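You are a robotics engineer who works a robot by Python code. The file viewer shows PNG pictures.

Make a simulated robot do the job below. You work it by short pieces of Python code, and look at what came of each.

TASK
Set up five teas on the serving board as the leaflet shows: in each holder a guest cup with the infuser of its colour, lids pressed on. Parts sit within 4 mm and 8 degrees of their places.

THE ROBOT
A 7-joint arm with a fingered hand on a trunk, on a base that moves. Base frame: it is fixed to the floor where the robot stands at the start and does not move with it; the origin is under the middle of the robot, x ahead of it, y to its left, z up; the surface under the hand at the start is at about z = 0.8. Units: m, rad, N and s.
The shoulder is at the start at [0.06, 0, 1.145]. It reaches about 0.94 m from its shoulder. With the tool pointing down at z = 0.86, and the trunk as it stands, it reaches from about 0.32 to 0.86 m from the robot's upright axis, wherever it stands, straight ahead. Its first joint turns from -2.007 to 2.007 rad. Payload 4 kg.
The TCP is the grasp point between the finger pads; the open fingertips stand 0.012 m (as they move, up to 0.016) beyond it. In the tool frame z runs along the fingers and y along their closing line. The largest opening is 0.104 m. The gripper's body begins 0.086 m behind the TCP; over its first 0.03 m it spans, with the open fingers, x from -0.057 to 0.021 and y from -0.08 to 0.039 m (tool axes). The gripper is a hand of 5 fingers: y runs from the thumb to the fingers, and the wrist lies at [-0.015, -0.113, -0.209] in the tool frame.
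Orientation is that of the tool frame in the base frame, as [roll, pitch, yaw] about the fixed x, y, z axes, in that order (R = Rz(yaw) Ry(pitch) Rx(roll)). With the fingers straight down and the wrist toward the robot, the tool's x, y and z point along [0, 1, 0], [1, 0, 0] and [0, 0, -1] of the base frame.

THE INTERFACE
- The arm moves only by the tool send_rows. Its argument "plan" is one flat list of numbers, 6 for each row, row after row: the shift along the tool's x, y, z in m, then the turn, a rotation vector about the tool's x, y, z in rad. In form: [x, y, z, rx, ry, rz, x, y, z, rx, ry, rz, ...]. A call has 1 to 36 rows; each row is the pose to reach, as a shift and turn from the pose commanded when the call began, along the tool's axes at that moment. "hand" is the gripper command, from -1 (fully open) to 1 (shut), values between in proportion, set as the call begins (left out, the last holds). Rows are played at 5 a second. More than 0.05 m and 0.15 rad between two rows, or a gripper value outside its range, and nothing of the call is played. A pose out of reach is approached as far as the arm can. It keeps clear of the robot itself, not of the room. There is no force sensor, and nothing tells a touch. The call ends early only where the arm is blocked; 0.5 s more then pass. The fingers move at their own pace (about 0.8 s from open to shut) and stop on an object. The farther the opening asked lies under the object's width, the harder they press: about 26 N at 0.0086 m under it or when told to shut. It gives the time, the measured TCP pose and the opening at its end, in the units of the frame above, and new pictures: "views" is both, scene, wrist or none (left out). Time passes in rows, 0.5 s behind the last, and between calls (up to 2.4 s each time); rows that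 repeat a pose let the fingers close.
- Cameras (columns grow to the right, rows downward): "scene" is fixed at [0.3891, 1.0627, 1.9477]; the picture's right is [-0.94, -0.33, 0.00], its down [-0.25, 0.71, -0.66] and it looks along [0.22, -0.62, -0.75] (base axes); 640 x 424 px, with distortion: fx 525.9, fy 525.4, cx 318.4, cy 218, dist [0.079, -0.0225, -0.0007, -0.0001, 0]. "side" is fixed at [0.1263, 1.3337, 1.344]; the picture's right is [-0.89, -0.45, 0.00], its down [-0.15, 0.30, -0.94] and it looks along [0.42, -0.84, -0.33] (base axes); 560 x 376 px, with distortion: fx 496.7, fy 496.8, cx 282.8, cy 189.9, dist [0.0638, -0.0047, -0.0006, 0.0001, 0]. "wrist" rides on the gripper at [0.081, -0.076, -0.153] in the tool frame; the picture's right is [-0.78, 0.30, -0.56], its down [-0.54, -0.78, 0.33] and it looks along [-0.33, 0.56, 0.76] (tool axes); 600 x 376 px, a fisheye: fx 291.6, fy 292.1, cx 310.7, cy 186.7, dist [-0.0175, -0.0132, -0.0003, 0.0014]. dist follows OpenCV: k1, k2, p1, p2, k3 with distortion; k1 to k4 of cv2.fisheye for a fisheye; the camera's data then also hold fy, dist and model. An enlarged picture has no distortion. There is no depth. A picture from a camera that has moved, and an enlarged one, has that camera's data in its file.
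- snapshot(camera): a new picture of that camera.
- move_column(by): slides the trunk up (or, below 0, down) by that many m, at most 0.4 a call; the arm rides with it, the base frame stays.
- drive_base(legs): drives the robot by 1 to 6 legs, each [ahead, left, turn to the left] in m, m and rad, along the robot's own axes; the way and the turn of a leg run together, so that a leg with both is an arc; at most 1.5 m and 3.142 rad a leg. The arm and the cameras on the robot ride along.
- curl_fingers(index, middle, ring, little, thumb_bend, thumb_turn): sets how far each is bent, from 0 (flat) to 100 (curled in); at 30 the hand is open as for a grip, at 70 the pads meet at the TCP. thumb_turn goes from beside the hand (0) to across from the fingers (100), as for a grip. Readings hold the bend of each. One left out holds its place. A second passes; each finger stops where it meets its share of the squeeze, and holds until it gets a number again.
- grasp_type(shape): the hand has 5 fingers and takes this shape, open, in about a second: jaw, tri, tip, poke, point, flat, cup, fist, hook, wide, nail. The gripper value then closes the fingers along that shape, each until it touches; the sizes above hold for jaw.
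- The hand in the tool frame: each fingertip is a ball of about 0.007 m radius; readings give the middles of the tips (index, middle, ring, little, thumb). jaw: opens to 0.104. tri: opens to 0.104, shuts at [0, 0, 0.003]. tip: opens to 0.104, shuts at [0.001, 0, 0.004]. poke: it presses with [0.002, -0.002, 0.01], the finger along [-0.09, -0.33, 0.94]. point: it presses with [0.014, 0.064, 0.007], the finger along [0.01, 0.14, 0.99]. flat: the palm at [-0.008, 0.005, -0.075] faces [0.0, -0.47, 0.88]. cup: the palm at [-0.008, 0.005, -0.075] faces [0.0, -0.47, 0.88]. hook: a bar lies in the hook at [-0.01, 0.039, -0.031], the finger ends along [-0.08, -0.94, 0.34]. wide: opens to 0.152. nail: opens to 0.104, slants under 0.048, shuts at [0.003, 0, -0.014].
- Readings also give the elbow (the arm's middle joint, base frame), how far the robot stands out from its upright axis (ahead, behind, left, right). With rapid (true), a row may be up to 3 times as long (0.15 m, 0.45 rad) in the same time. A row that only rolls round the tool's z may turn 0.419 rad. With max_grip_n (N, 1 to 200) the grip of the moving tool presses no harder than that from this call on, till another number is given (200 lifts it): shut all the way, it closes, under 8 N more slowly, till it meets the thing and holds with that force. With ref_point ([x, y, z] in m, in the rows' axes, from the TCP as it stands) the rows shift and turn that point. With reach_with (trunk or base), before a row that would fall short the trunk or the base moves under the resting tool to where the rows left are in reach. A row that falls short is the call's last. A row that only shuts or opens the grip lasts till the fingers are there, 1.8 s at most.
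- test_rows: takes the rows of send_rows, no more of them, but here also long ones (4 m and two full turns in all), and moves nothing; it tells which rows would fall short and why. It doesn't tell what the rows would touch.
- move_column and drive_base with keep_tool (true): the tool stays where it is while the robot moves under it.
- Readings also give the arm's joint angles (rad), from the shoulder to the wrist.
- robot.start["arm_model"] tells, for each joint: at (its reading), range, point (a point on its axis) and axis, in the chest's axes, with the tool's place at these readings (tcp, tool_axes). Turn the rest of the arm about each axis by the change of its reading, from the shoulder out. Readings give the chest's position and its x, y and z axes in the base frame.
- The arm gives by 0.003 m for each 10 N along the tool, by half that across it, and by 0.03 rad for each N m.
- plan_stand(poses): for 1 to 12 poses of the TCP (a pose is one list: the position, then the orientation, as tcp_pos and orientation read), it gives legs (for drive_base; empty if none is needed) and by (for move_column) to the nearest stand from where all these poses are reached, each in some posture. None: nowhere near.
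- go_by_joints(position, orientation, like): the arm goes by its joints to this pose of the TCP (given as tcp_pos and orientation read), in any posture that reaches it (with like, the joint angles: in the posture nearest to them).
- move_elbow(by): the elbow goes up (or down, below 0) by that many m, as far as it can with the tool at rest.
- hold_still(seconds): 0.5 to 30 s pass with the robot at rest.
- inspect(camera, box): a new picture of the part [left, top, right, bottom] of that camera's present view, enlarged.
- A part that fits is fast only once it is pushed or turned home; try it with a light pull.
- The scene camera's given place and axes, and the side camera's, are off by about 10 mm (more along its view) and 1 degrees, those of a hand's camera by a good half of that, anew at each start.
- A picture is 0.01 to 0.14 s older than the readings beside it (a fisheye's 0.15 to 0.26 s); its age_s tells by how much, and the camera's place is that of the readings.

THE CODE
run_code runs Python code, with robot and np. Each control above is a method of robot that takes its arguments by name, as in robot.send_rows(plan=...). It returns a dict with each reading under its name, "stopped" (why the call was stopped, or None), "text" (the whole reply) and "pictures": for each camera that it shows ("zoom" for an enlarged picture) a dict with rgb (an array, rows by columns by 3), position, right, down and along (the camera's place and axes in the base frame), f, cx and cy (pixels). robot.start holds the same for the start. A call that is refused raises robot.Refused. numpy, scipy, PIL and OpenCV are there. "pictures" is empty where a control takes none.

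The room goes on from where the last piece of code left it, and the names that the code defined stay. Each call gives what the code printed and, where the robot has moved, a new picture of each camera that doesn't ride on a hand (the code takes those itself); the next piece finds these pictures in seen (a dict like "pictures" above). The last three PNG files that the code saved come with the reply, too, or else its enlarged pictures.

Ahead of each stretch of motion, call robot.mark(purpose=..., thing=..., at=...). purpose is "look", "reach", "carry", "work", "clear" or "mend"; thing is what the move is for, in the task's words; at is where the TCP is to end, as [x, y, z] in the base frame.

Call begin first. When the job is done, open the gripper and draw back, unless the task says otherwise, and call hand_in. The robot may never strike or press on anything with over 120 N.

Request:
begin()

```text
The code runs in /workdir/runs/start0.
time_s: 0.0
tcp_pos: [0.4728, -0.0857, 1.0729]
orientation: [3.141, 0.0, 1.571]
opening: 0.1037
shape: jaw
bend: [30.0, 30.0, 30.0, 30.0, 30.0, 97.0]
fingertips: [[0.0058, 0.058, 0.003], [-0.0113, 0.0596, 0.0035], [-0.0274, 0.059, -0.0002], [-0.0436, 0.0564, -0.0192], [-0.0001, -0.0592, 0.0016]]
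joint angles: [1.412, 0.243, 1.196, 2.117, -0.159, 0.311, -0.164]
elbow: [0.0747, -0.0835, 1.4864]
trunk travel left (down, up): [-0.725, 0.265]
robot x, y, heading: [-0.0054, 0.0003, 0.003]
stands out: [0.549, 0.276, 0.276, 0.276]
chest position: [0.0007, -0.0002, 1.1448]
chest axes: [[1.0, 0.0, -0.0008], [0.0, 1.0, -0.0002], [0.0008, 0.0002, 1.0]]
at 0 s; pictures: scene, side
```

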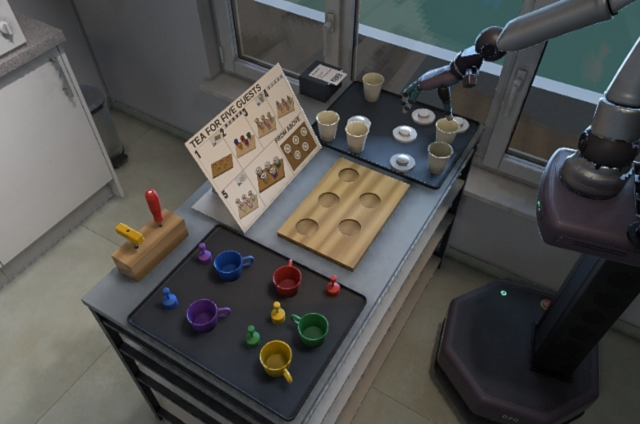

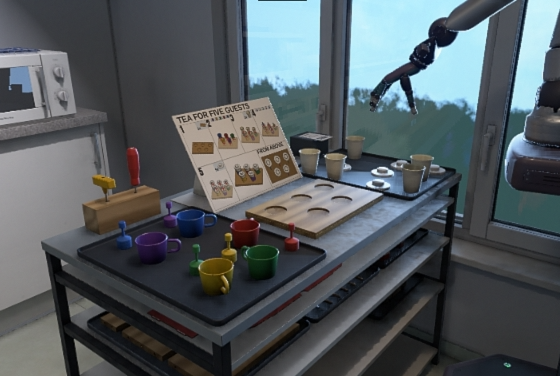

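```python
import numpy as np, cv2
from PIL import Image
print(robot.start.keys())
for k,v in robot.start.items():
    if k not in('pictures','text'): print(k,v)
print({k:{a:b for a,b in v.items() if a!='rgb'} for k,v in robot.start['pictures'].items()})
r=robot.inspect(camera='side',box=[165,90,305,215])
Image.fromarray(r['pictures']['zoom']['rgb']).save('a.png')
print({a:b for a,b in r['pictures']['zoom'].items() if a!='rgb'}, r['pictures']['zoom']['rgb'].shape)
r=robot.inspect(camera='scene',box=[175,55,330,235])
Image.fromarray(r['pictures']['zoom']['rgb']).save('b.png')
r=robot.snapshot(camera='wrist')
Image.fromarray(r['pictures']['wrist']['rgb']).save('c.png')
print({a:b for a,b in r['pictures']['wrist'].items() if a!='rgb'})
```

```text
dict_keys(['stopped', 'text', 'time_s', 'tcp_pos', 'orientation', 'opening', 'shape', 'bend', 'fingertips', 'joint angles', 'elbow', 'trunk travel left (down, up)', 'robot x, y, heading', 'stands out', 'chest position', 'chest axes', 'pictures', 'arm_model'])
stopped None
time_s 0.0
tcp_pos [0.4728, -0.0857, 1.0729]
orientation [3.141, 0.0, 1.571]
opening 0.1037
shape jaw
bend [30.0, 30.0, 30.0, 30.0, 30.0, 97.0]
fingertips [[0.0058, 0.058, 0.003], [-0.0113, 0.0596, 0.0035], [-0.0274, 0.059, -0.0002], [-0.0436, 0.0564, -0.0192], [-0.0001, -0.0592, 0.0016]]
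joint angles [1.412, 0.243, 1.196, 2.117, -0.159, 0.311, -0.164]
elbow [0.0747, -0.0835, 1.4864]
trunk travel left (down, up) [-0.725, 0.265]
robot x, y, heading [-0.0054, 0.0003, 0.003]
stands out [0.549, 0.276, 0.276, 0.276]
chest position [0.0007, -0.0002, 1.1448]
chest axes [[1.0, 0.0, -0.0008], [0.0, 1.0, -0.0002], [0.0008, 0.0002, 1.0]]
arm_model {'at': [1.41145, 0.2433, 1.19642, 2.11639, -0.1583, 0.31049, -0.16389], 'range': [[-1.95477, 1.95477], [-0.31416, 2.70526], [-2.56563, 2.56563], [0.03491, 2.6529], [-2.86234, 2.86234], [-2.00713, 2.00713], [-3.00197, 3.00197]], 'point': [[0.0592, -0.0002, -0.0998], [0.0591, -0.0002, 0.0002], [0.0631, -0.0252, 0.1021], [0.0722, -0.0835, 0.3398], [0.1634, -0.0891, 0.2751], [0.3572, -0.1009, 0.1374], [0.3994, -0.1009, 0.0816]], 'axis': [[0.0008, 0.0002, -1.0], [0.9873, 0.1587, 0.0008], [0.0375, -0.238, 0.9705], [0.2175, 0.9499, 0.2246], [0.8143, -0.0498, -0.5783], [0.13, 0.9866, 0.0981], [0.6025, 0.0, -0.7981]], 'slides': [False, False, False, False, False, False, False], 'tcp': [0.4709, -0.0859, -0.0717], 'tool_axes': [[-0.0002, 1.0, -0.0001], [1.0, 0.0002, 0.0008], [0.0008, -0.0001, -1.0]]}
{'scene': {'position': array([0.3891, 1.0627, 1.9477]), 'right': array([-0.944 , -0.3298,  0.    ]), 'down': array([-0.2488,  0.7121, -0.6566]), 'along': array([ 0.2165, -0.6198, -0.7543]), 'f': 525.9, 'cx': 318.4, 'cy': 218.0, 'fy': 525.4, 'dist': array([ 0.079 , -0.0225, -0.0007, -0.0001,  0.    ]), 'model': 'radial', 'age_s': 0.022}, 'wrist': {'position': array([ 0.3959, -0.0035,  1.2249]), 'right': array([ 0.2945, -0.7762,  0.5574]), 'down': array([-0.7782, -0.5333, -0.3316]), 'along': array([ 0.5547, -0.3362, -0.7611]), 'f': 291.6, 'cx': 310.7, 'cy': 186.7, 'fy': 292.1, 'dist': array([-0.0175, -0.0132, -0.0003,  0.0014]), 'model': 'fisheye',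 'age_s': 0.194}, 'side': {'position': array([0.1263, 1.3337, 1.344 ]), 'right': array([-0.8937, -0.4488,  0.    ]), 'down': array([-0.1502,  0.2992, -0.9423]), 'along': array([ 0.4229, -0.8421, -0.3348]), 'f': 496.7, 'cx': 282.8, 'cy': 189.9, 'fy': 496.8, 'dist': array([ 0.0638, -0.0047, -0.0006,  0.0001,  0.    ]), 'model': 'radial', 'age_s': 0.045}}
{'position': array([0.1263, 1.3337, 1.344 ]), 'right': array([-0.8937, -0.4488,  0.    ]), 'down': array([-0.1502,  0.2992, -0.9423]), 'along': array([ 0.4229, -0.8421, -0.3348]), 'f': 1495.8, 'cx': 423.2, 'cy': 299.8, 'age_s': 0.045} (375, 560, 3)
{'position': array([ 0.3959, -0.0035,  1.2249]), 'right': array([ 0.2945, -0.7762,  0.5574]), 'down': array([-0.7782, -0.5333, -0.3316]), 'along': array([ 0.5547, -0.3362, -0.7611]), 'f': 291.6, 'cx': 310.7, 'cy': 186.7, 'fy': 292.1, 'dist': array([-0.0175, -0.0132, -0.0003,  0.0014]), 'model': 'fisheye', 'age_s': 0.194}
at 0 s; pictures: a.png, b.png, c.png
```

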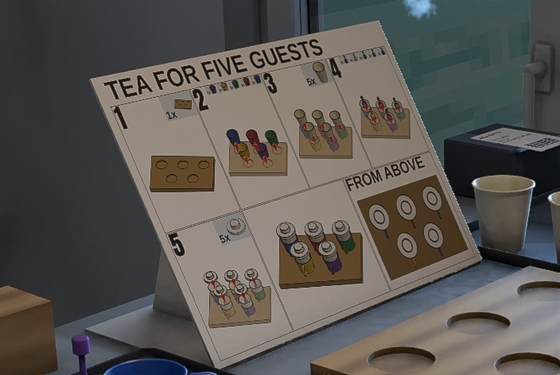

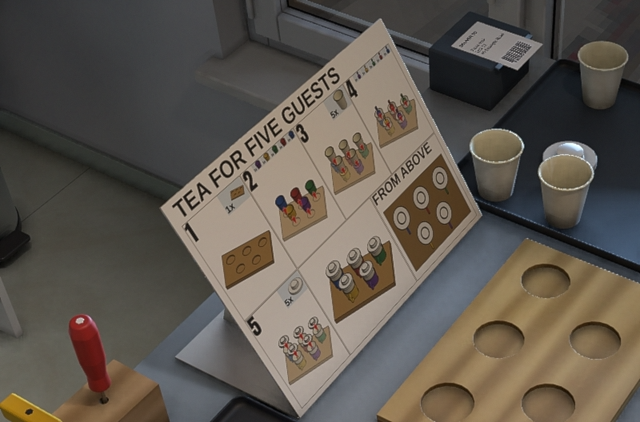

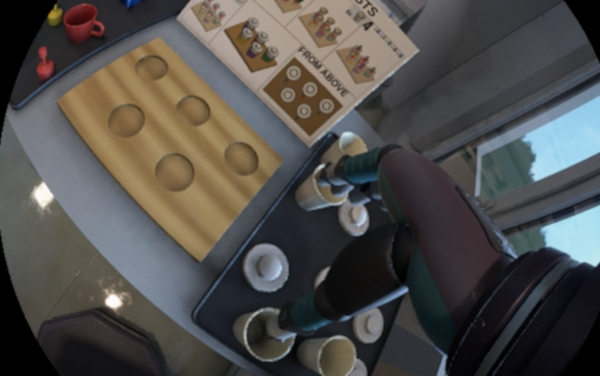

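```python
def zoom(cam,box,name=None,up=1):
    r=robot.inspect(camera=cam,box=box)
    p=r['pictures']['zoom']
    if name:
        im=Image.fromarray(p['rgb'])
        if up!=1: im=im.resize((int(im.width*up),int(im.height*up)),Image.BICUBIC)
        im.save(name)
    return p
p=zoom('side',[205,100,290,155],'a.png',2)
p=zoom('side',[205,145,295,205],'b.png',2)
p=zoom('scene',[225,120,330,200],'c.png',2)
```

```text
at 0 s; pictures: a.png, b.png, c.png
```

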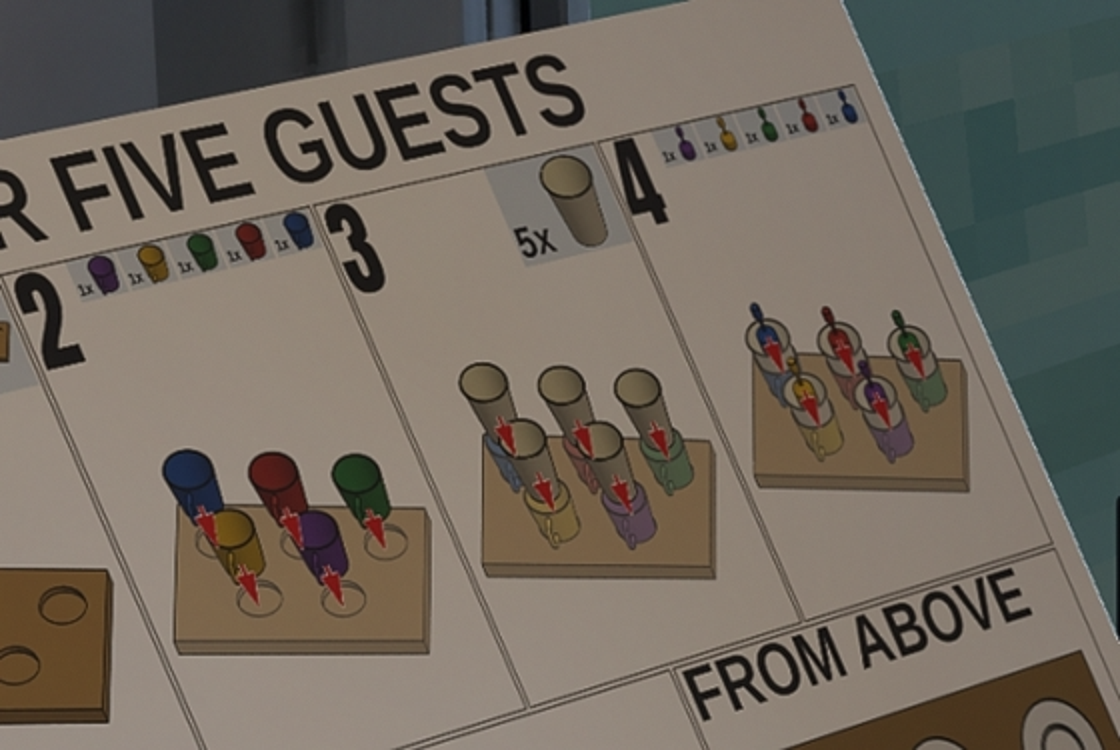

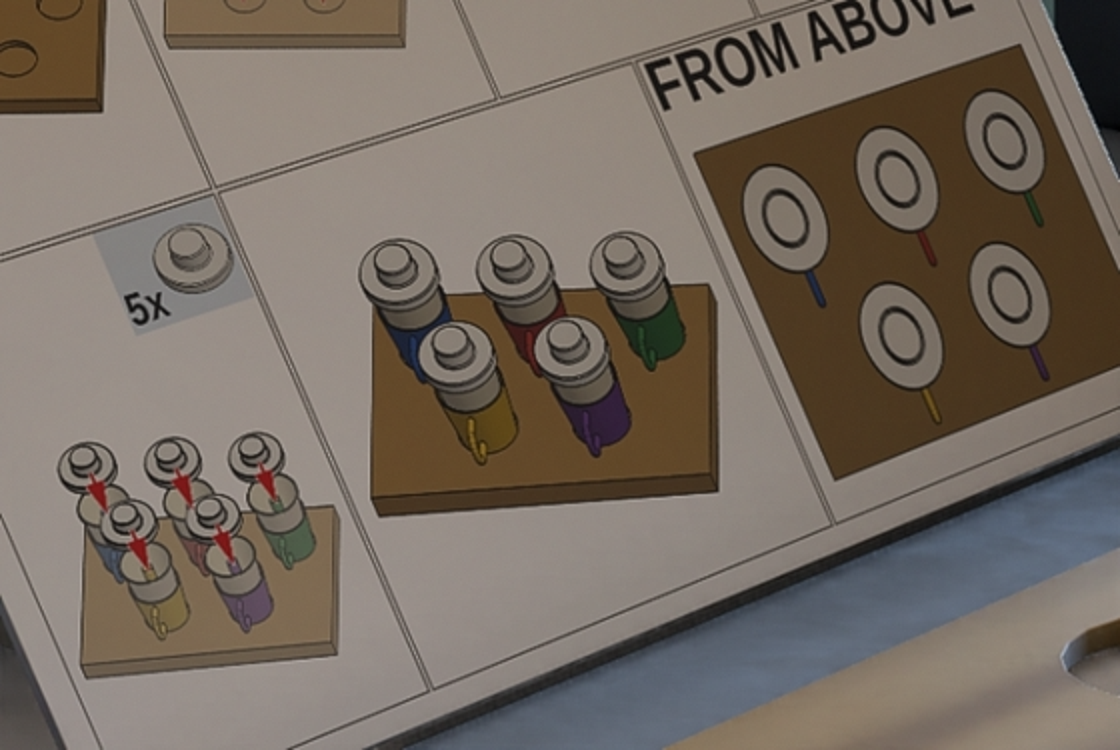

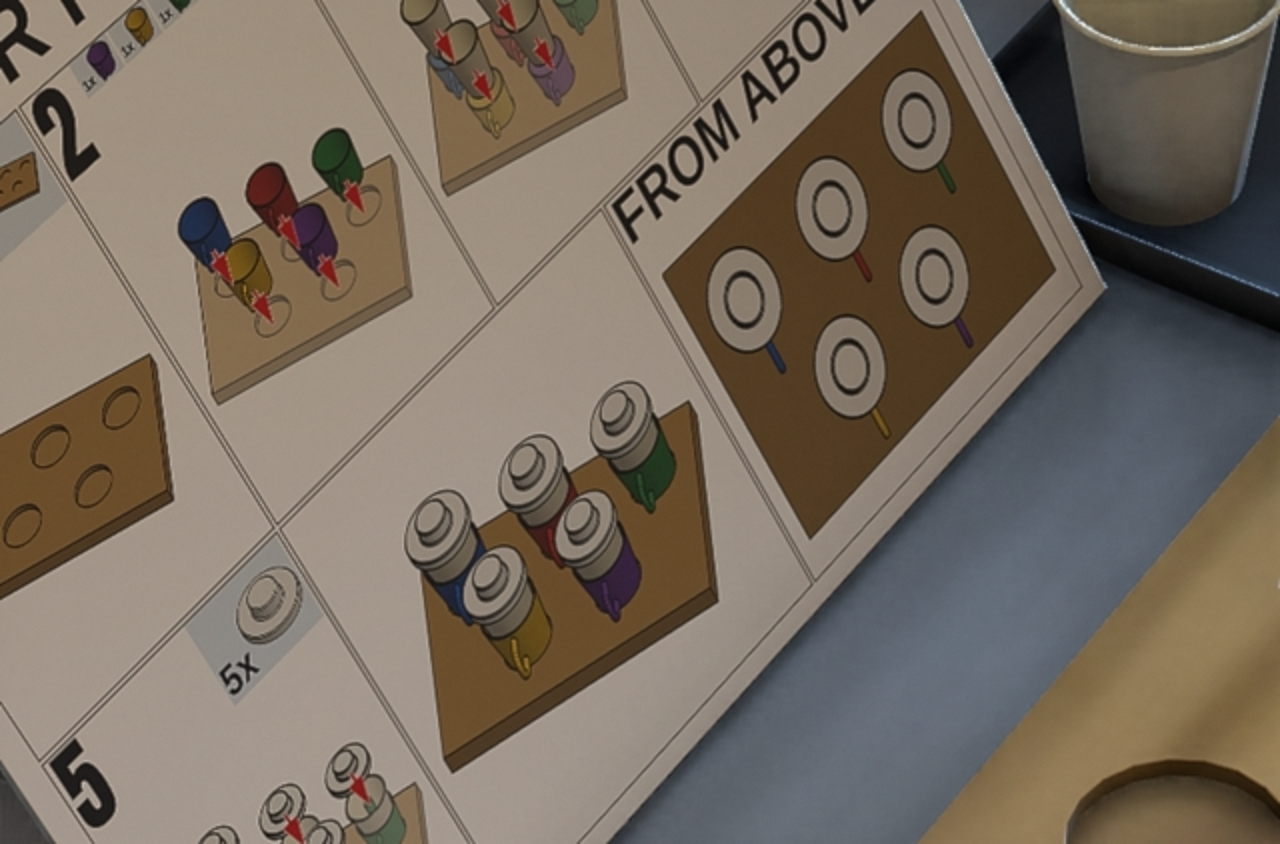

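```python
p=zoom('scene',[140,230,360,390],'a.png',2)
p=zoom('scene',[300,60,490,200],'b.png',2)
p=zoom('scene',[265,145,425,275],'c.png',2)
```

```text
at 0 s; pictures: a.png, b.png, c.png
```

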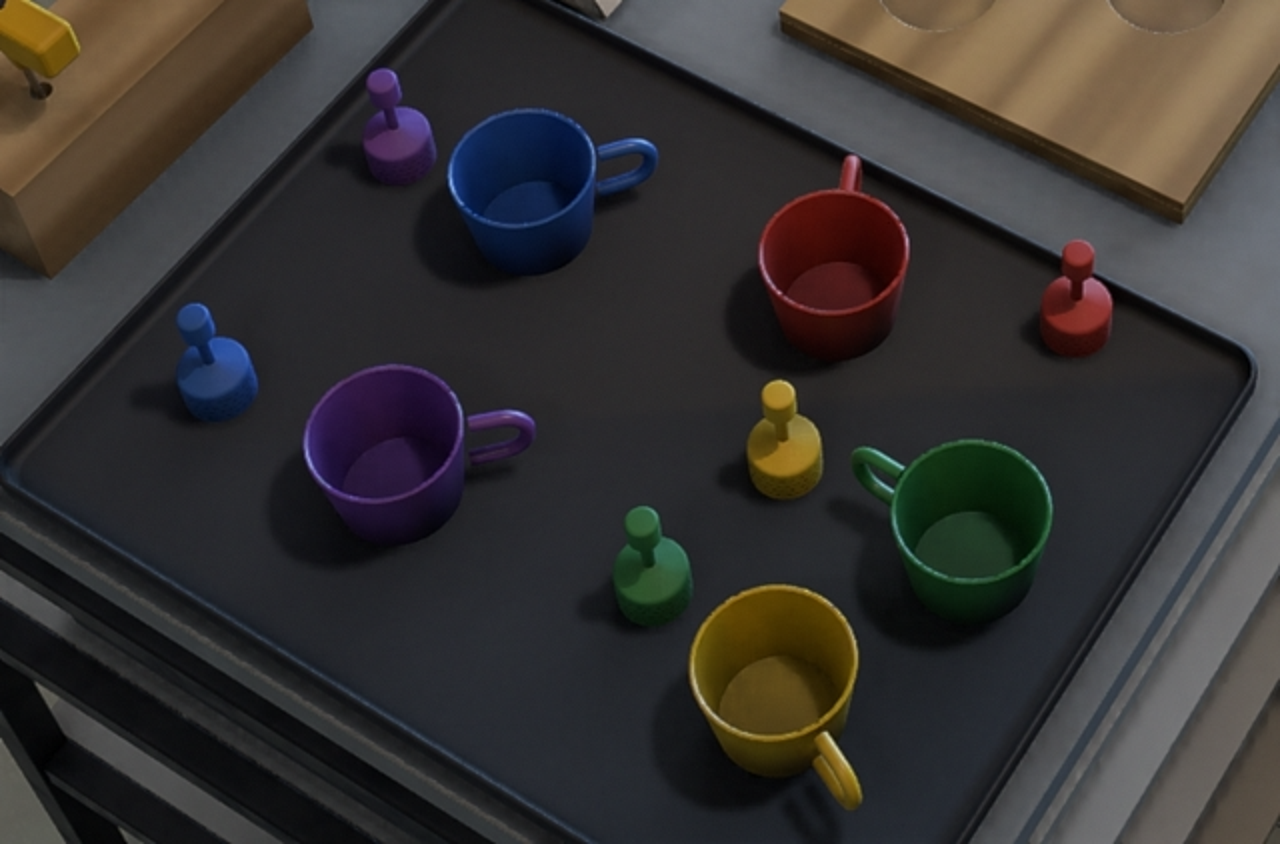

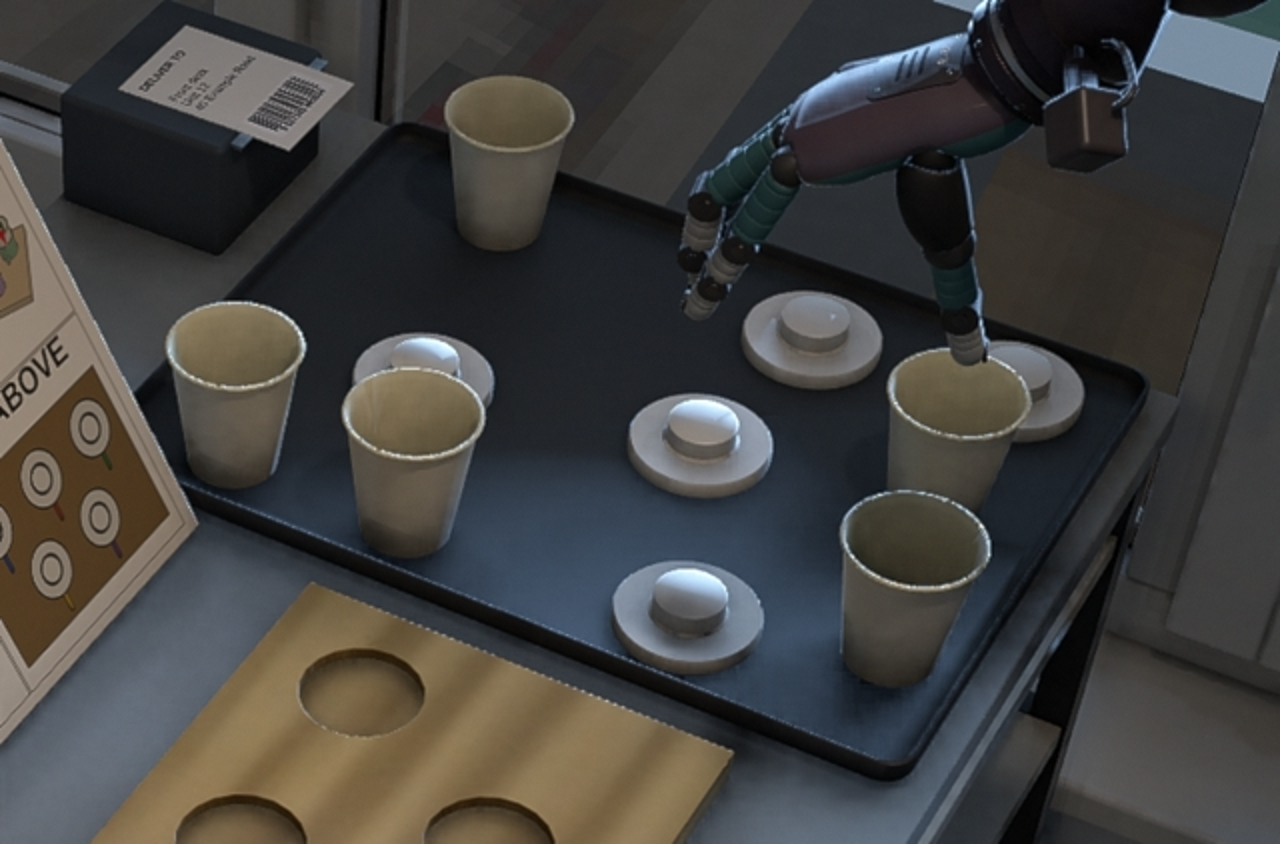

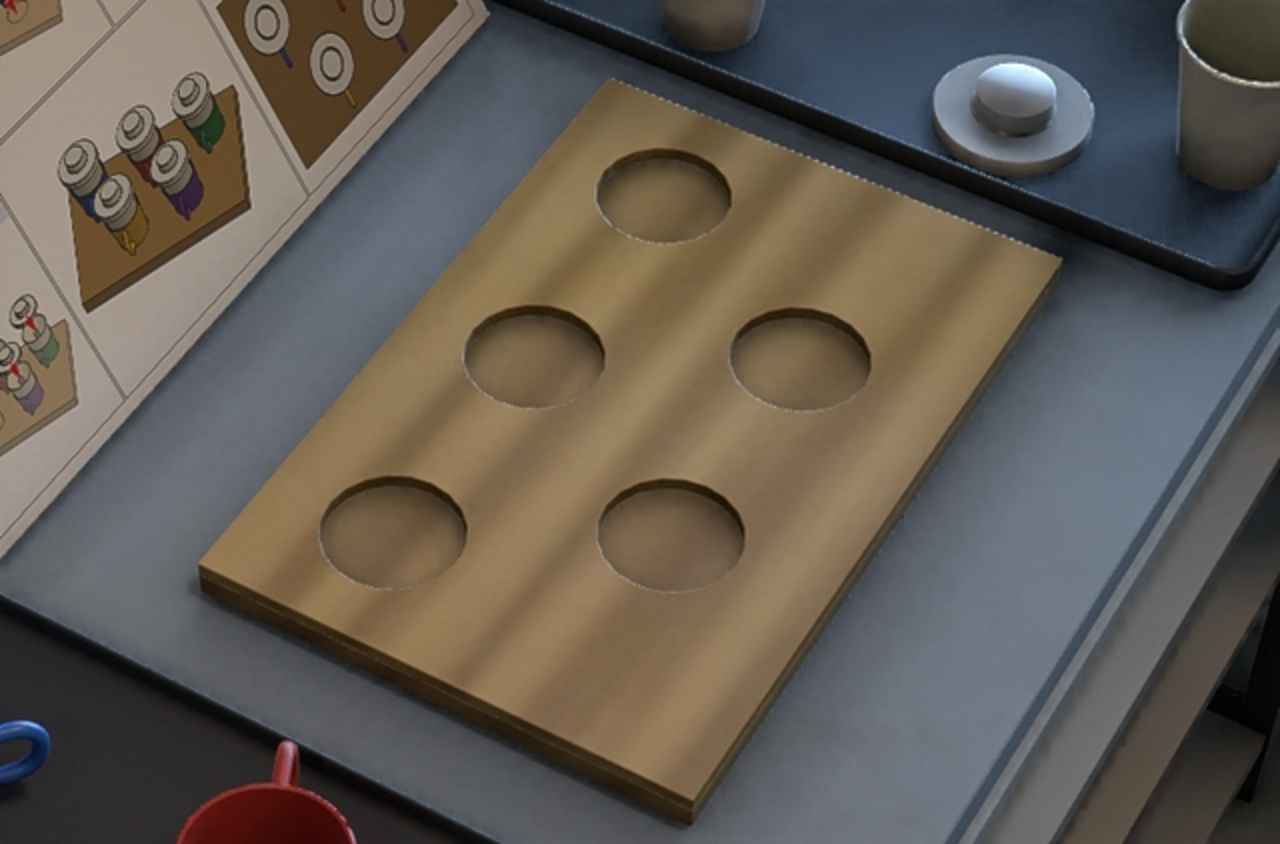

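```python
p=zoom('side',[105,190,310,310],'a.png',2)
p=zoom('side',[290,125,460,205],'b.png',2)
p=zoom('side',[235,160,395,245],'c.png',2)
```

```text
at 0 s; pictures: a.png, b.png, c.png
```

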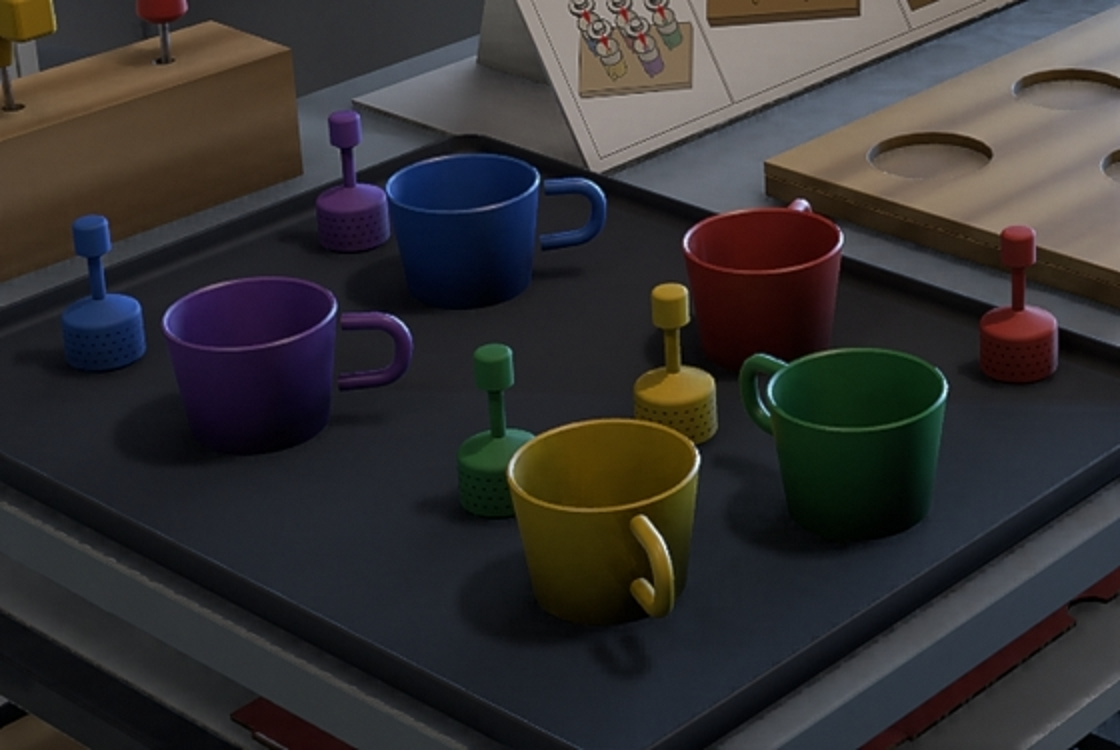

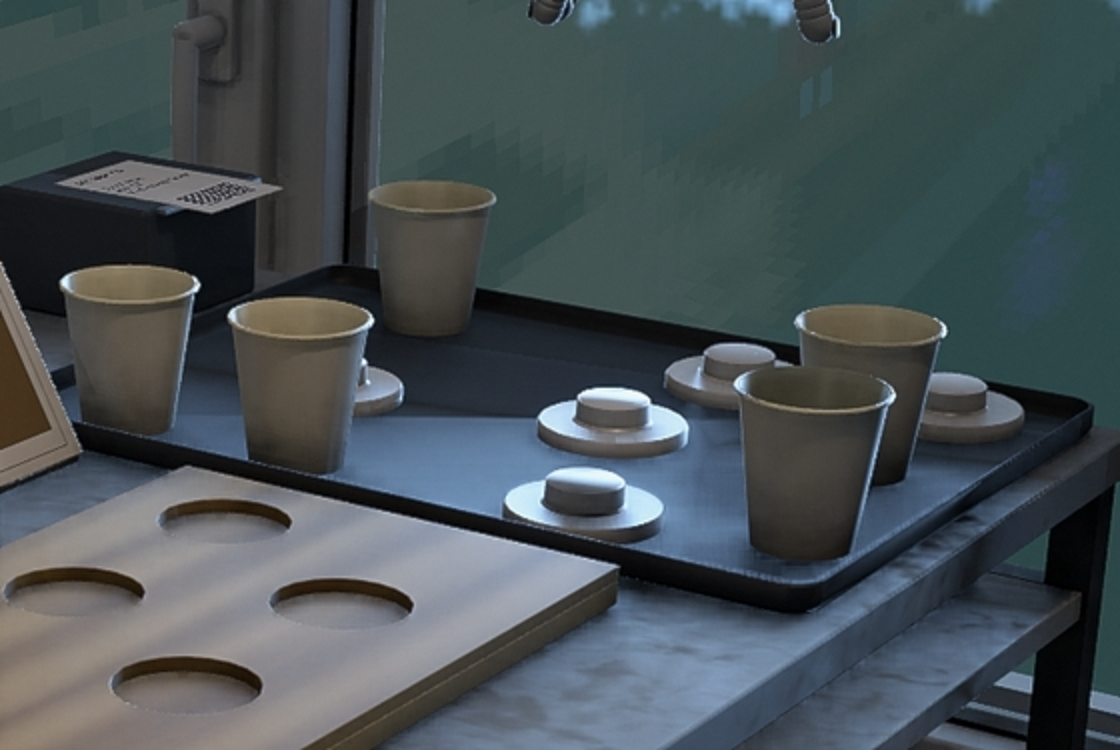

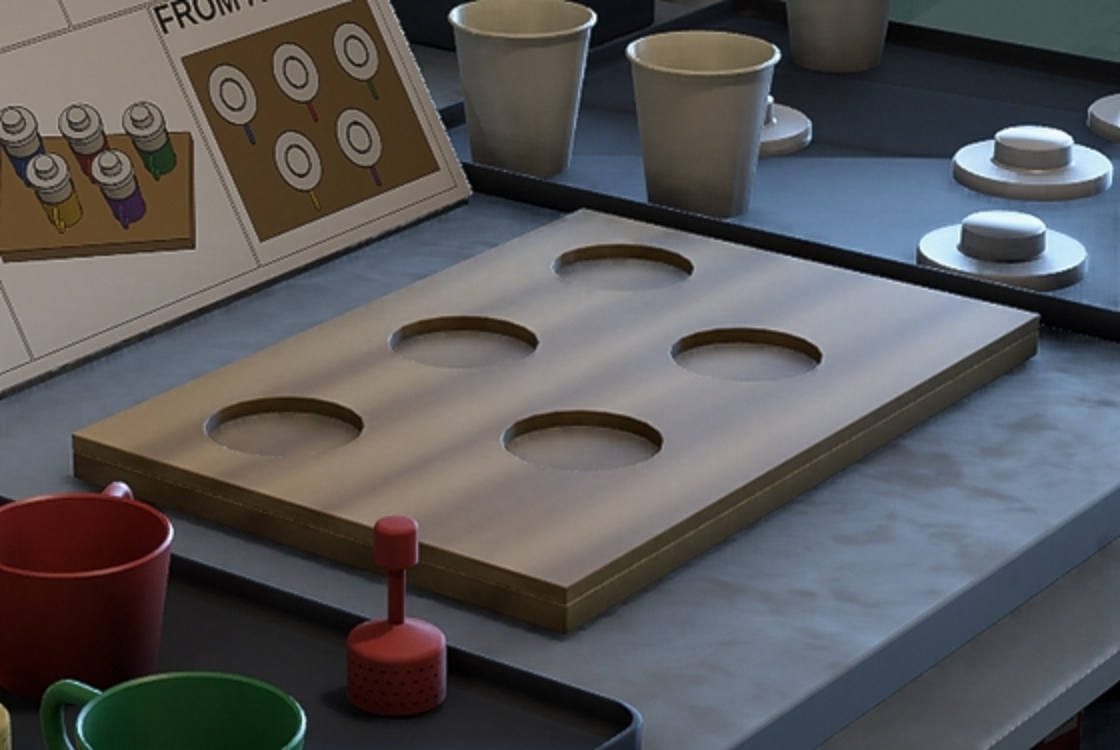

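```python
from scipy.spatial.transform import Rotation as Rot
from scipy.optimize import least_squares
np.set_printoptions(precision=4,suppress=True,linewidth=160)
def camR(p): 
    M=np.array([p['right'],p['down'],p['along']],float)
    u,s,vt=np.linalg.svd(M); return u@vt
def proj(p,X,R=None,C=None):
    X=np.atleast_2d(np.array(X,float))
    R=camR(p) if R is None else R
    C=np.array(p['position']) if C is None else C
    Y=(X-C)@R.T
    f=p['f'];fy=p.get('fy',f)
    m=p.get('model',None)
    if m=='fisheye':
        r=np.hypot(Y[:,0],Y[:,1]); th=np.arctan2(r,Y[:,2]); k=p['dist']
        td=th*(1+k[0]*th**2+k[1]*th**4+k[2]*th**6+k[3]*th**8)
        x=Y[:,0]/np.maximum(r,1e-12)*td; y=Y[:,1]/np.maximum(r,1e-12)*td
    else:
        x=Y[:,0]/Y[:,2]; y=Y[:,1]/Y[:,2]
        if m=='radial':
            k1,k2,p1,p2,k3=p['dist']; r2=x*x+y*y
            g=1+k1*r2+k2*r2**2+k3*r2**3
            x,y=x*g+2*p1*x*y+p2*(r2+2*x*x), y*g+p1*(r2+2*y*y)+2*p2*x*y
    return np.c_[f*x+p['cx'],fy*y+p['cy']]
def camray(p,uv):
    uv=np.atleast_2d(np.array(uv,float))
    f=p['f'];fy=p.get('fy',f); m=p.get('model',None)
    x=(uv[:,0]-p['cx'])/f; y=(uv[:,1]-p['cy'])/fy
    if m=='fisheye':
        td=np.hypot(x,y); th=td.copy(); k=p['dist']
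        for i in range(30): th=td/(1+k[0]*th**2+k[1]*th**4+k[2]*th**6+k[3]*th**8)
        d=np.c_[x/np.maximum(td,1e-12)*np.sin(th),y/np.maximum(td,1e-12)*np.sin(th),np.cos(th)]
    else:
        if m=='radial':
            K=np.eye(3)
            q=cv2.undistortPoints(np.c_[x,y].reshape(-1,1,2),K,np.array(p['dist'])).reshape(-1,2); x,y=q.T
        d=np.c_[x,y,np.ones_like(x)]
    return d/np.linalg.norm(d,axis=1)[:,None]
def ray(p,uv): return camray(p,uv)@camR(p)
def onz(p,uv,z):
    d=ray(p,uv); C=np.array(p['position']); return C+d*((z-C[2])/d[:,2])[:,None]
def tri(obs):
    A=np.zeros((3,3));b=np.zeros(3)
    for p,uv in obs:
        d=ray(p,uv)[0]; M=np.eye(3)-np.outer(d,d); A+=M; b+=M@np.array(p['position'])
    X=np.linalg.solve(A,b)
    return X,[float(np.linalg.norm(np.cross(X-np.array(p['position']),ray(p,uv)[0]))) for p,uv in obs]
scL=zoom('scene',[140,230,360,390]); scR=zoom('scene',[300,60,490,200]); scB=zoom('scene',[265,145,425,275])
sdL=zoom('side',[105,190,310,310]); sdR=zoom('side',[290,125,460,205]); sdB=zoom('side',[235,160,395,245])
h=lambda u,v:((u+.5)/2-.5,(v+.5)/2-.5)
for n,a,b in [('c_bl',(199,567),(72,435)),('c_fl',(693,800),(567,588)),('c_fr',(1062,259),(1040,314)),('c_br',(611,78),(583,208)),
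  ('blue',(393,533),(284,425)),('red',(534,357),(464,342)),('green',(664,196),(623,267)),('yel',(671,536),(582,440)),('pur',(800,360),(747,353))]:
    print(n,tri([(scB,h(*a)),(sdB,h(*b))]))
for n,a,b in [('hblue',(523,170),(463,182)),('hred',(834,251),(763,241)),('hgreen',(971,511),(857,386)),('hyel',(775,662),(604,465)),('hpur',(385,434),(250,314)),
  ('iblue',(193,315),(91,220)),('ipur',(382,80),(344,116)),('ired',(1078,252),(1018,231)),('iyel',(778,392),(669,290)),('igreen',(642,519),(493,351))]:
    print(n,tri([(scL,h(*a)),(sdL,h(*b))]))
for n,a,b in [('c1',(236,345),(130,284)),('c2',(414,413),(301,317)),('c3',(509,113),(432,197)),('c4',(959,394),(870,325)),('c5',(915,541),(814,389)),
  ('l1',(690,592),(585,479)),('l2',(703,420),(613,398)),('l3',(815,313),(739,353))]:
    print(n,tri([(scR,h(*a)),(sdR,h(*b))]))
```

```text
c_bl (array([0.8032, 0.2233, 0.8207]), [0.0008930737595361875, 0.0008930737595362451])
c_fl (array([0.5685, 0.2701, 0.8204]), [0.0013678655878059376, 0.0013678655878058808])
c_fr (array([ 0.4942, -0.0757,  0.8251]), [0.002758915216173002, 0.0027589152161727614])
c_br (array([ 0.7287, -0.124 ,  0.8249]), [0.0017112510255919452, 0.0017112510255918305])
blue (array([0.7308, 0.1792, 0.8221]), [0.0012463448321567584, 0.0012463448321565337])
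red (array([0.7059, 0.0612, 0.8225]), [0.0017632605626901278, 0.0017632605626901273])
green (array([ 0.6805, -0.0555,  0.8241]), [0.001966650169028268, 0.0019666501690282193])
yel (array([0.617 , 0.1416, 0.8226]), [0.0015543867473909684, 0.0015543867473910517])
pur (array([0.5916, 0.0251, 0.8245]), [0.0023325294784147807, 0.0023325294784147604])
hblue (array([0.8704, 0.3822, 0.8558]), [0.00027055350036912123, 0.00027055350036932636])
hred (array([0.7117, 0.3755, 0.8543]), [0.0004930304375788371, 0.0004930304375789442])
hgreen (array([0.6036, 0.4849, 0.8558]), [0.0007286283694944492, 0.0007286283694947523])
hyel (array([0.6591, 0.579 , 0.8527]), [0.00013571603861708671, 0.0001357160386168841])
hpur (array([0.8671, 0.5341, 0.8524]), [0.0004058966764809077, 0.0004058966764810259])
iblue (array([0.9726, 0.5141, 0.8674]), [0.0001982045863723487, 0.00019820458637229016])
ipur (array([0.9542, 0.3632, 0.868 ]), [7.305625051124663e-05, 7.305625051107902e-05])
ired (array([0.5991, 0.3485, 0.8704]), [0.0009624936144682447, 0.0009624936144684682])
iyel (array([0.7035, 0.4639, 0.8683]), [0.00011726430879321576, 0.00011726430879302606])
igreen (array([0.7354, 0.5424, 0.8675]), [0.00017252754487167443, 0.0001725275448713717])
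c1 (array([ 0.8048, -0.2234,  0.8857]), [0.0016949911716452448, 0.001694991171645442])
c2 (array([ 0.6995, -0.2   ,  0.8866]), [0.002083000673164837, 0.002083000673164825])
c3 (array([ 0.7231, -0.4726,  0.8876]), [0.0026487151961735347, 0.0026487151961736783])
c4 (array([ 0.4353, -0.3057,  0.8889]), [0.0029932213614009117, 0.002993221361400801])
c5 (array([ 0.4358, -0.1861,  0.8877]), [0.002757115337393689, 0.0027571153373936847])
l1 (array([ 0.5406, -0.1771,  0.8297]), [0.002725485074246929, 0.0027254850742470696])
l2 (array([ 0.5656, -0.313 ,  0.8305]), [0.0027194859029518515, 0.0027194859029517167])
l3 (array([ 0.5269, -0.4248,  0.831 ]), [0.003159490192130714, 0.003159490192130822])
at 0 s; pictures: 017_zoom.png, 018_zoom.png, 019_zoom.png
```

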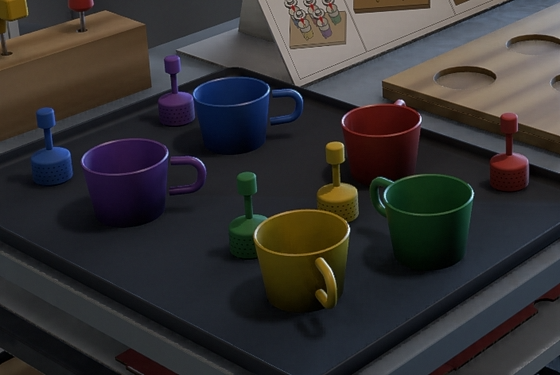

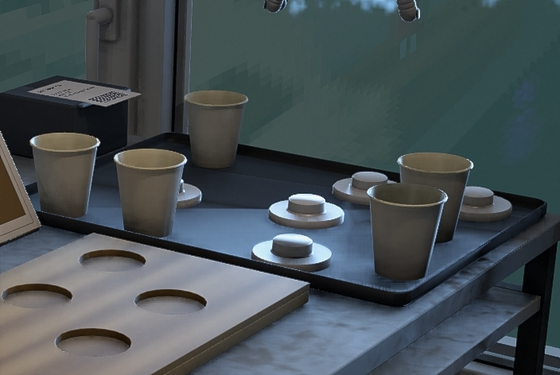

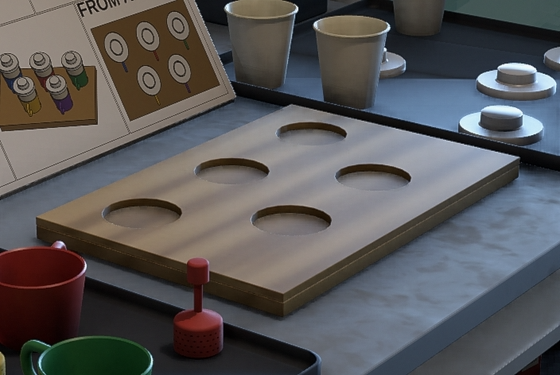

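```python
w0=robot.snapshot(camera='wrist')
print(w0['text'])
p=zoom('wrist',[40,20,300,270],'a.png',2); print({a:b for a,b in p.items() if a!='rgb'},p['rgb'].shape); w0B=p
p=zoom('wrist',[220,120,420,376],'b.png',2); print({a:b for a,b in p.items() if a!='rgb'},p['rgb'].shape); w0R=p
p=zoom('scene',[390,20,520,130],'c.png',2)
```

```text
taken
{'position': array([ 0.3959, -0.0035,  1.2249]), 'right': array([ 0.2945, -0.7762,  0.5574]), 'down': array([-0.7782, -0.5333, -0.3316]), 'along': array([ 0.5547, -0.3362, -0.7611]), 'f': 230.6, 'cx': 494.2, 'cy': 494.2, 'age_s': 0.194} (600, 600, 3)
{'position': array([ 0.3959, -0.0035,  1.2249]), 'right': array([ 0.2945, -0.7762,  0.5574]), 'down': array([-0.7782, -0.5333, -0.3316]), 'along': array([ 0.5547, -0.3362, -0.7611]), 'f': 562.0, 'cx': 274.6, 'cy': 137.7, 'age_s': 0.194} (600, 600, 3)
at 0 s; pictures: a.png, b.png, c.png
```

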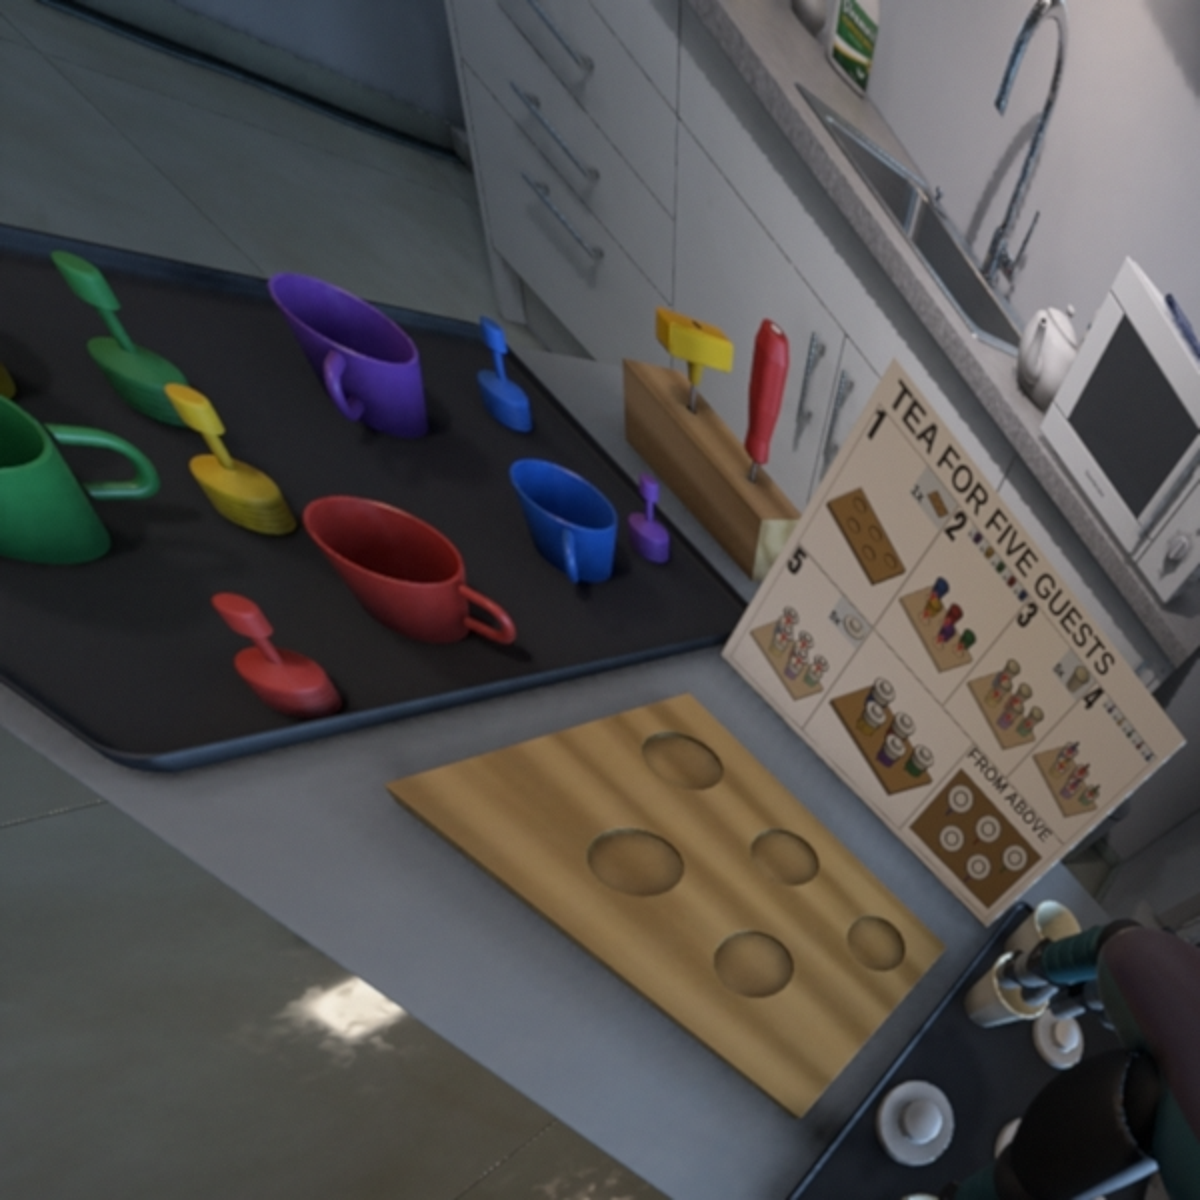

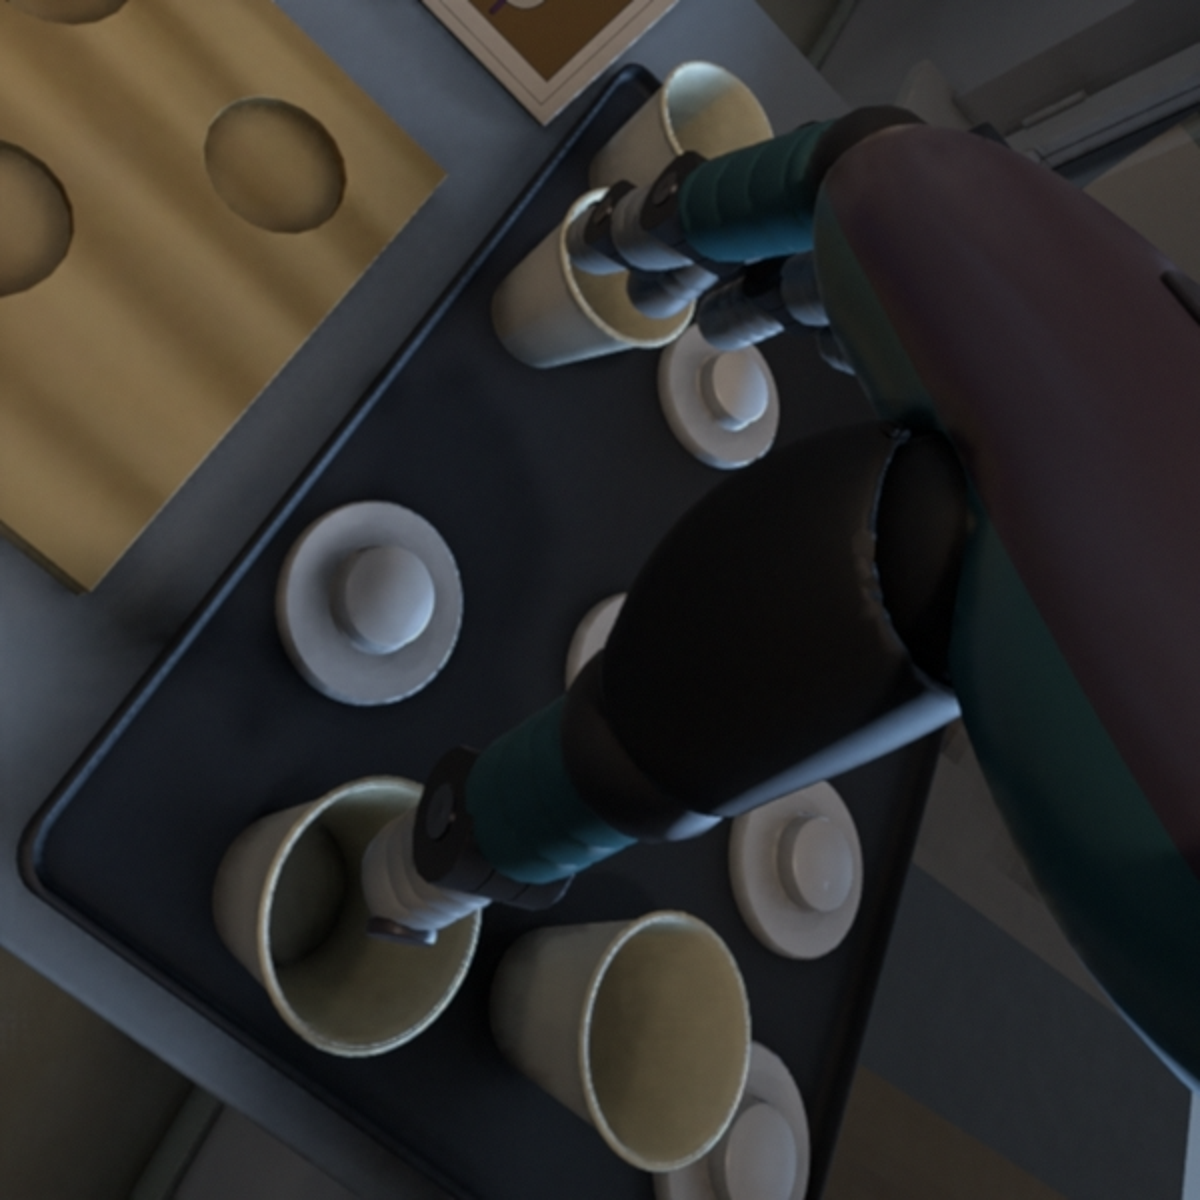

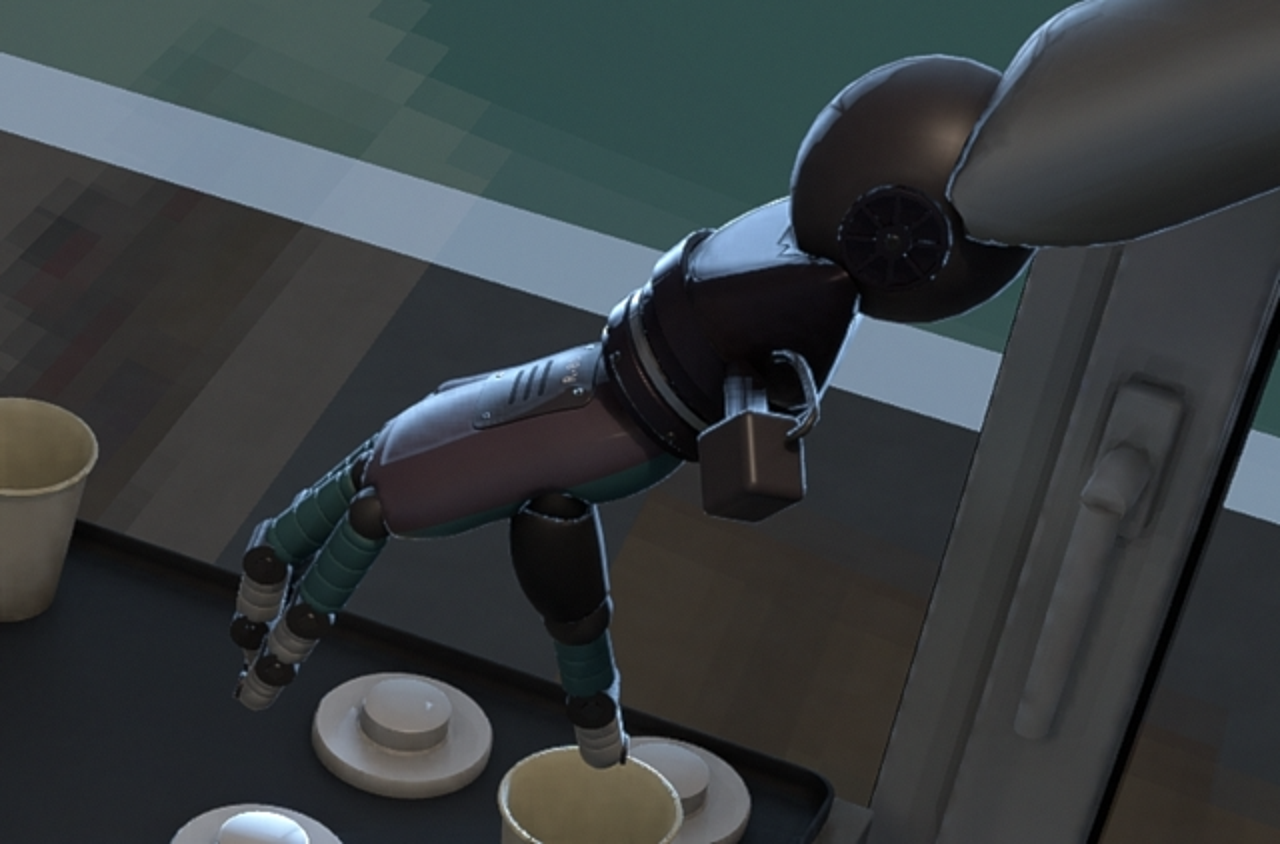

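```python
import time
am=robot.start['arm_model']; q0=np.array(am['at']); QR=np.array(am['range']); AP=np.array(am['point']); AA=np.array(am['axis']); AA/=np.linalg.norm(AA,axis=1)[:,None]
T0p=np.array(am['tcp']); T0R=np.array(am['tool_axes']).T
def rodr(a,t):
    K=np.array([[0,-a[2],a[1]],[a[2],0,-a[0]],[-a[1],a[0],0]]); return np.eye(3)+np.sin(t)*K+(1-np.cos(t))*K@K
def fk(q,full=False):
    R=np.eye(3);t=np.zeros(3);ps=[];ax=[]
    for i in range(7):
        ps.append(R@AP[i]+t); ax.append(R@AA[i])
        Ri=rodr(AA[i],q[i]-q0[i]); t=R@(AP[i]-Ri@AP[i])+t; R=R@Ri
    if full: return R@T0p+t,R@T0R,np.array(ps),np.array(ax)
    return R@T0p+t,R@T0R
def ik(p,R,q,it=60):
    q=q.copy()
    for k in range(it):
        a,B,ps,ax=fk(q,True)
        e=np.r_[p-a,0.3*Rot.from_matrix(R@B.T).as_rotvec()]
        if np.linalg.norm(e)<1e-4: break
        J=np.r_[np.cross(ax,a-ps).T,0.3*ax.T]
        w=np.clip(np.minimum(q-QR[:,0],QR[:,1]-q)/0.4,0.05,1)
        dq=w*((J*w).T@np.linalg.solve((J*w)@(J*w).T+1e-4*np.eye(6),e))
        s=np.abs(dq).max(); q=np.clip(q+dq*min(1,0.2/s),QR[:,0],QR[:,1])
    return q,np.linalg.norm(e)
def Rdown(yaw):
    c,s=np.cos(yaw),np.sin(yaw)   # yaw = heading of tool y
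    return np.array([[-s,c,0],[c,s,0],[0,0,-1.]])
D=np.pi/180
for r in [0.45,0.55,0.65,0.72,0.8]:
    out=[]
    for sg in (1,-1):
        q,e=ik(np.array([r,0,0.85-1.145]),Rdown(0),q0); last=0
        for y in range(0,181,10):
            q2,e=ik(np.array([r,0,0.85-1.145]),Rdown(sg*y*D),q)
            if e>1e-3: break
            q=q2;last=sg*y
        out.append((last,q.round(2)))
    print(r,out)
print(onz(robot.start['pictures']['scene'],[(287,424),(483,122),(84,299),(364,300)],0.8))
```

```text
0.45 [(180, array([-0.3 ,  1.04, -0.4 ,  1.5 , -2.81, -1.34, -0.22])), (-180, array([ 0.27,  1.05,  0.44,  1.5 ,  2.81, -1.34,  0.28]))]
0.55 [(180, array([ 0.47,  1.56,  1.27,  1.02, -1.08,  1.88, -2.6 ])), (-180, array([-0.49,  1.5 , -1.15,  1.02,  1.  ,  1.83,  2.68]))]
0.65 [(140, array([ 0.2 ,  1.66,  1.29,  0.23, -0.88,  1.9 , -2.38])), (-160, array([-0.1 ,  1.64, -0.48,  0.12,  0.29,  2.01,  2.81]))]
0.72 [(90, array([ 0.32,  1.65,  1.3 ,  0.33, -0.69,  1.44, -1.68])), (-110, array([-0.18,  1.67, -0.64,  0.07,  0.07,  1.73,  2.06]))]
0.8 [(50, array([ 0.28,  1.62,  1.07,  0.31, -0.53,  1.01, -1.1 ])), (-70, array([-0.15,  1.67, -0.23,  0.06, -0.42,  1.32,  1.5 ]))]
[[ 0.589   0.694   0.8   ]
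 [ 0.333  -0.4736  0.8   ]
 [ 1.1859  0.5696  0.8   ]
 [ 0.5179  0.3426  0.8   ]]
at 0 s; pictures: none, as the robot has not moved
```

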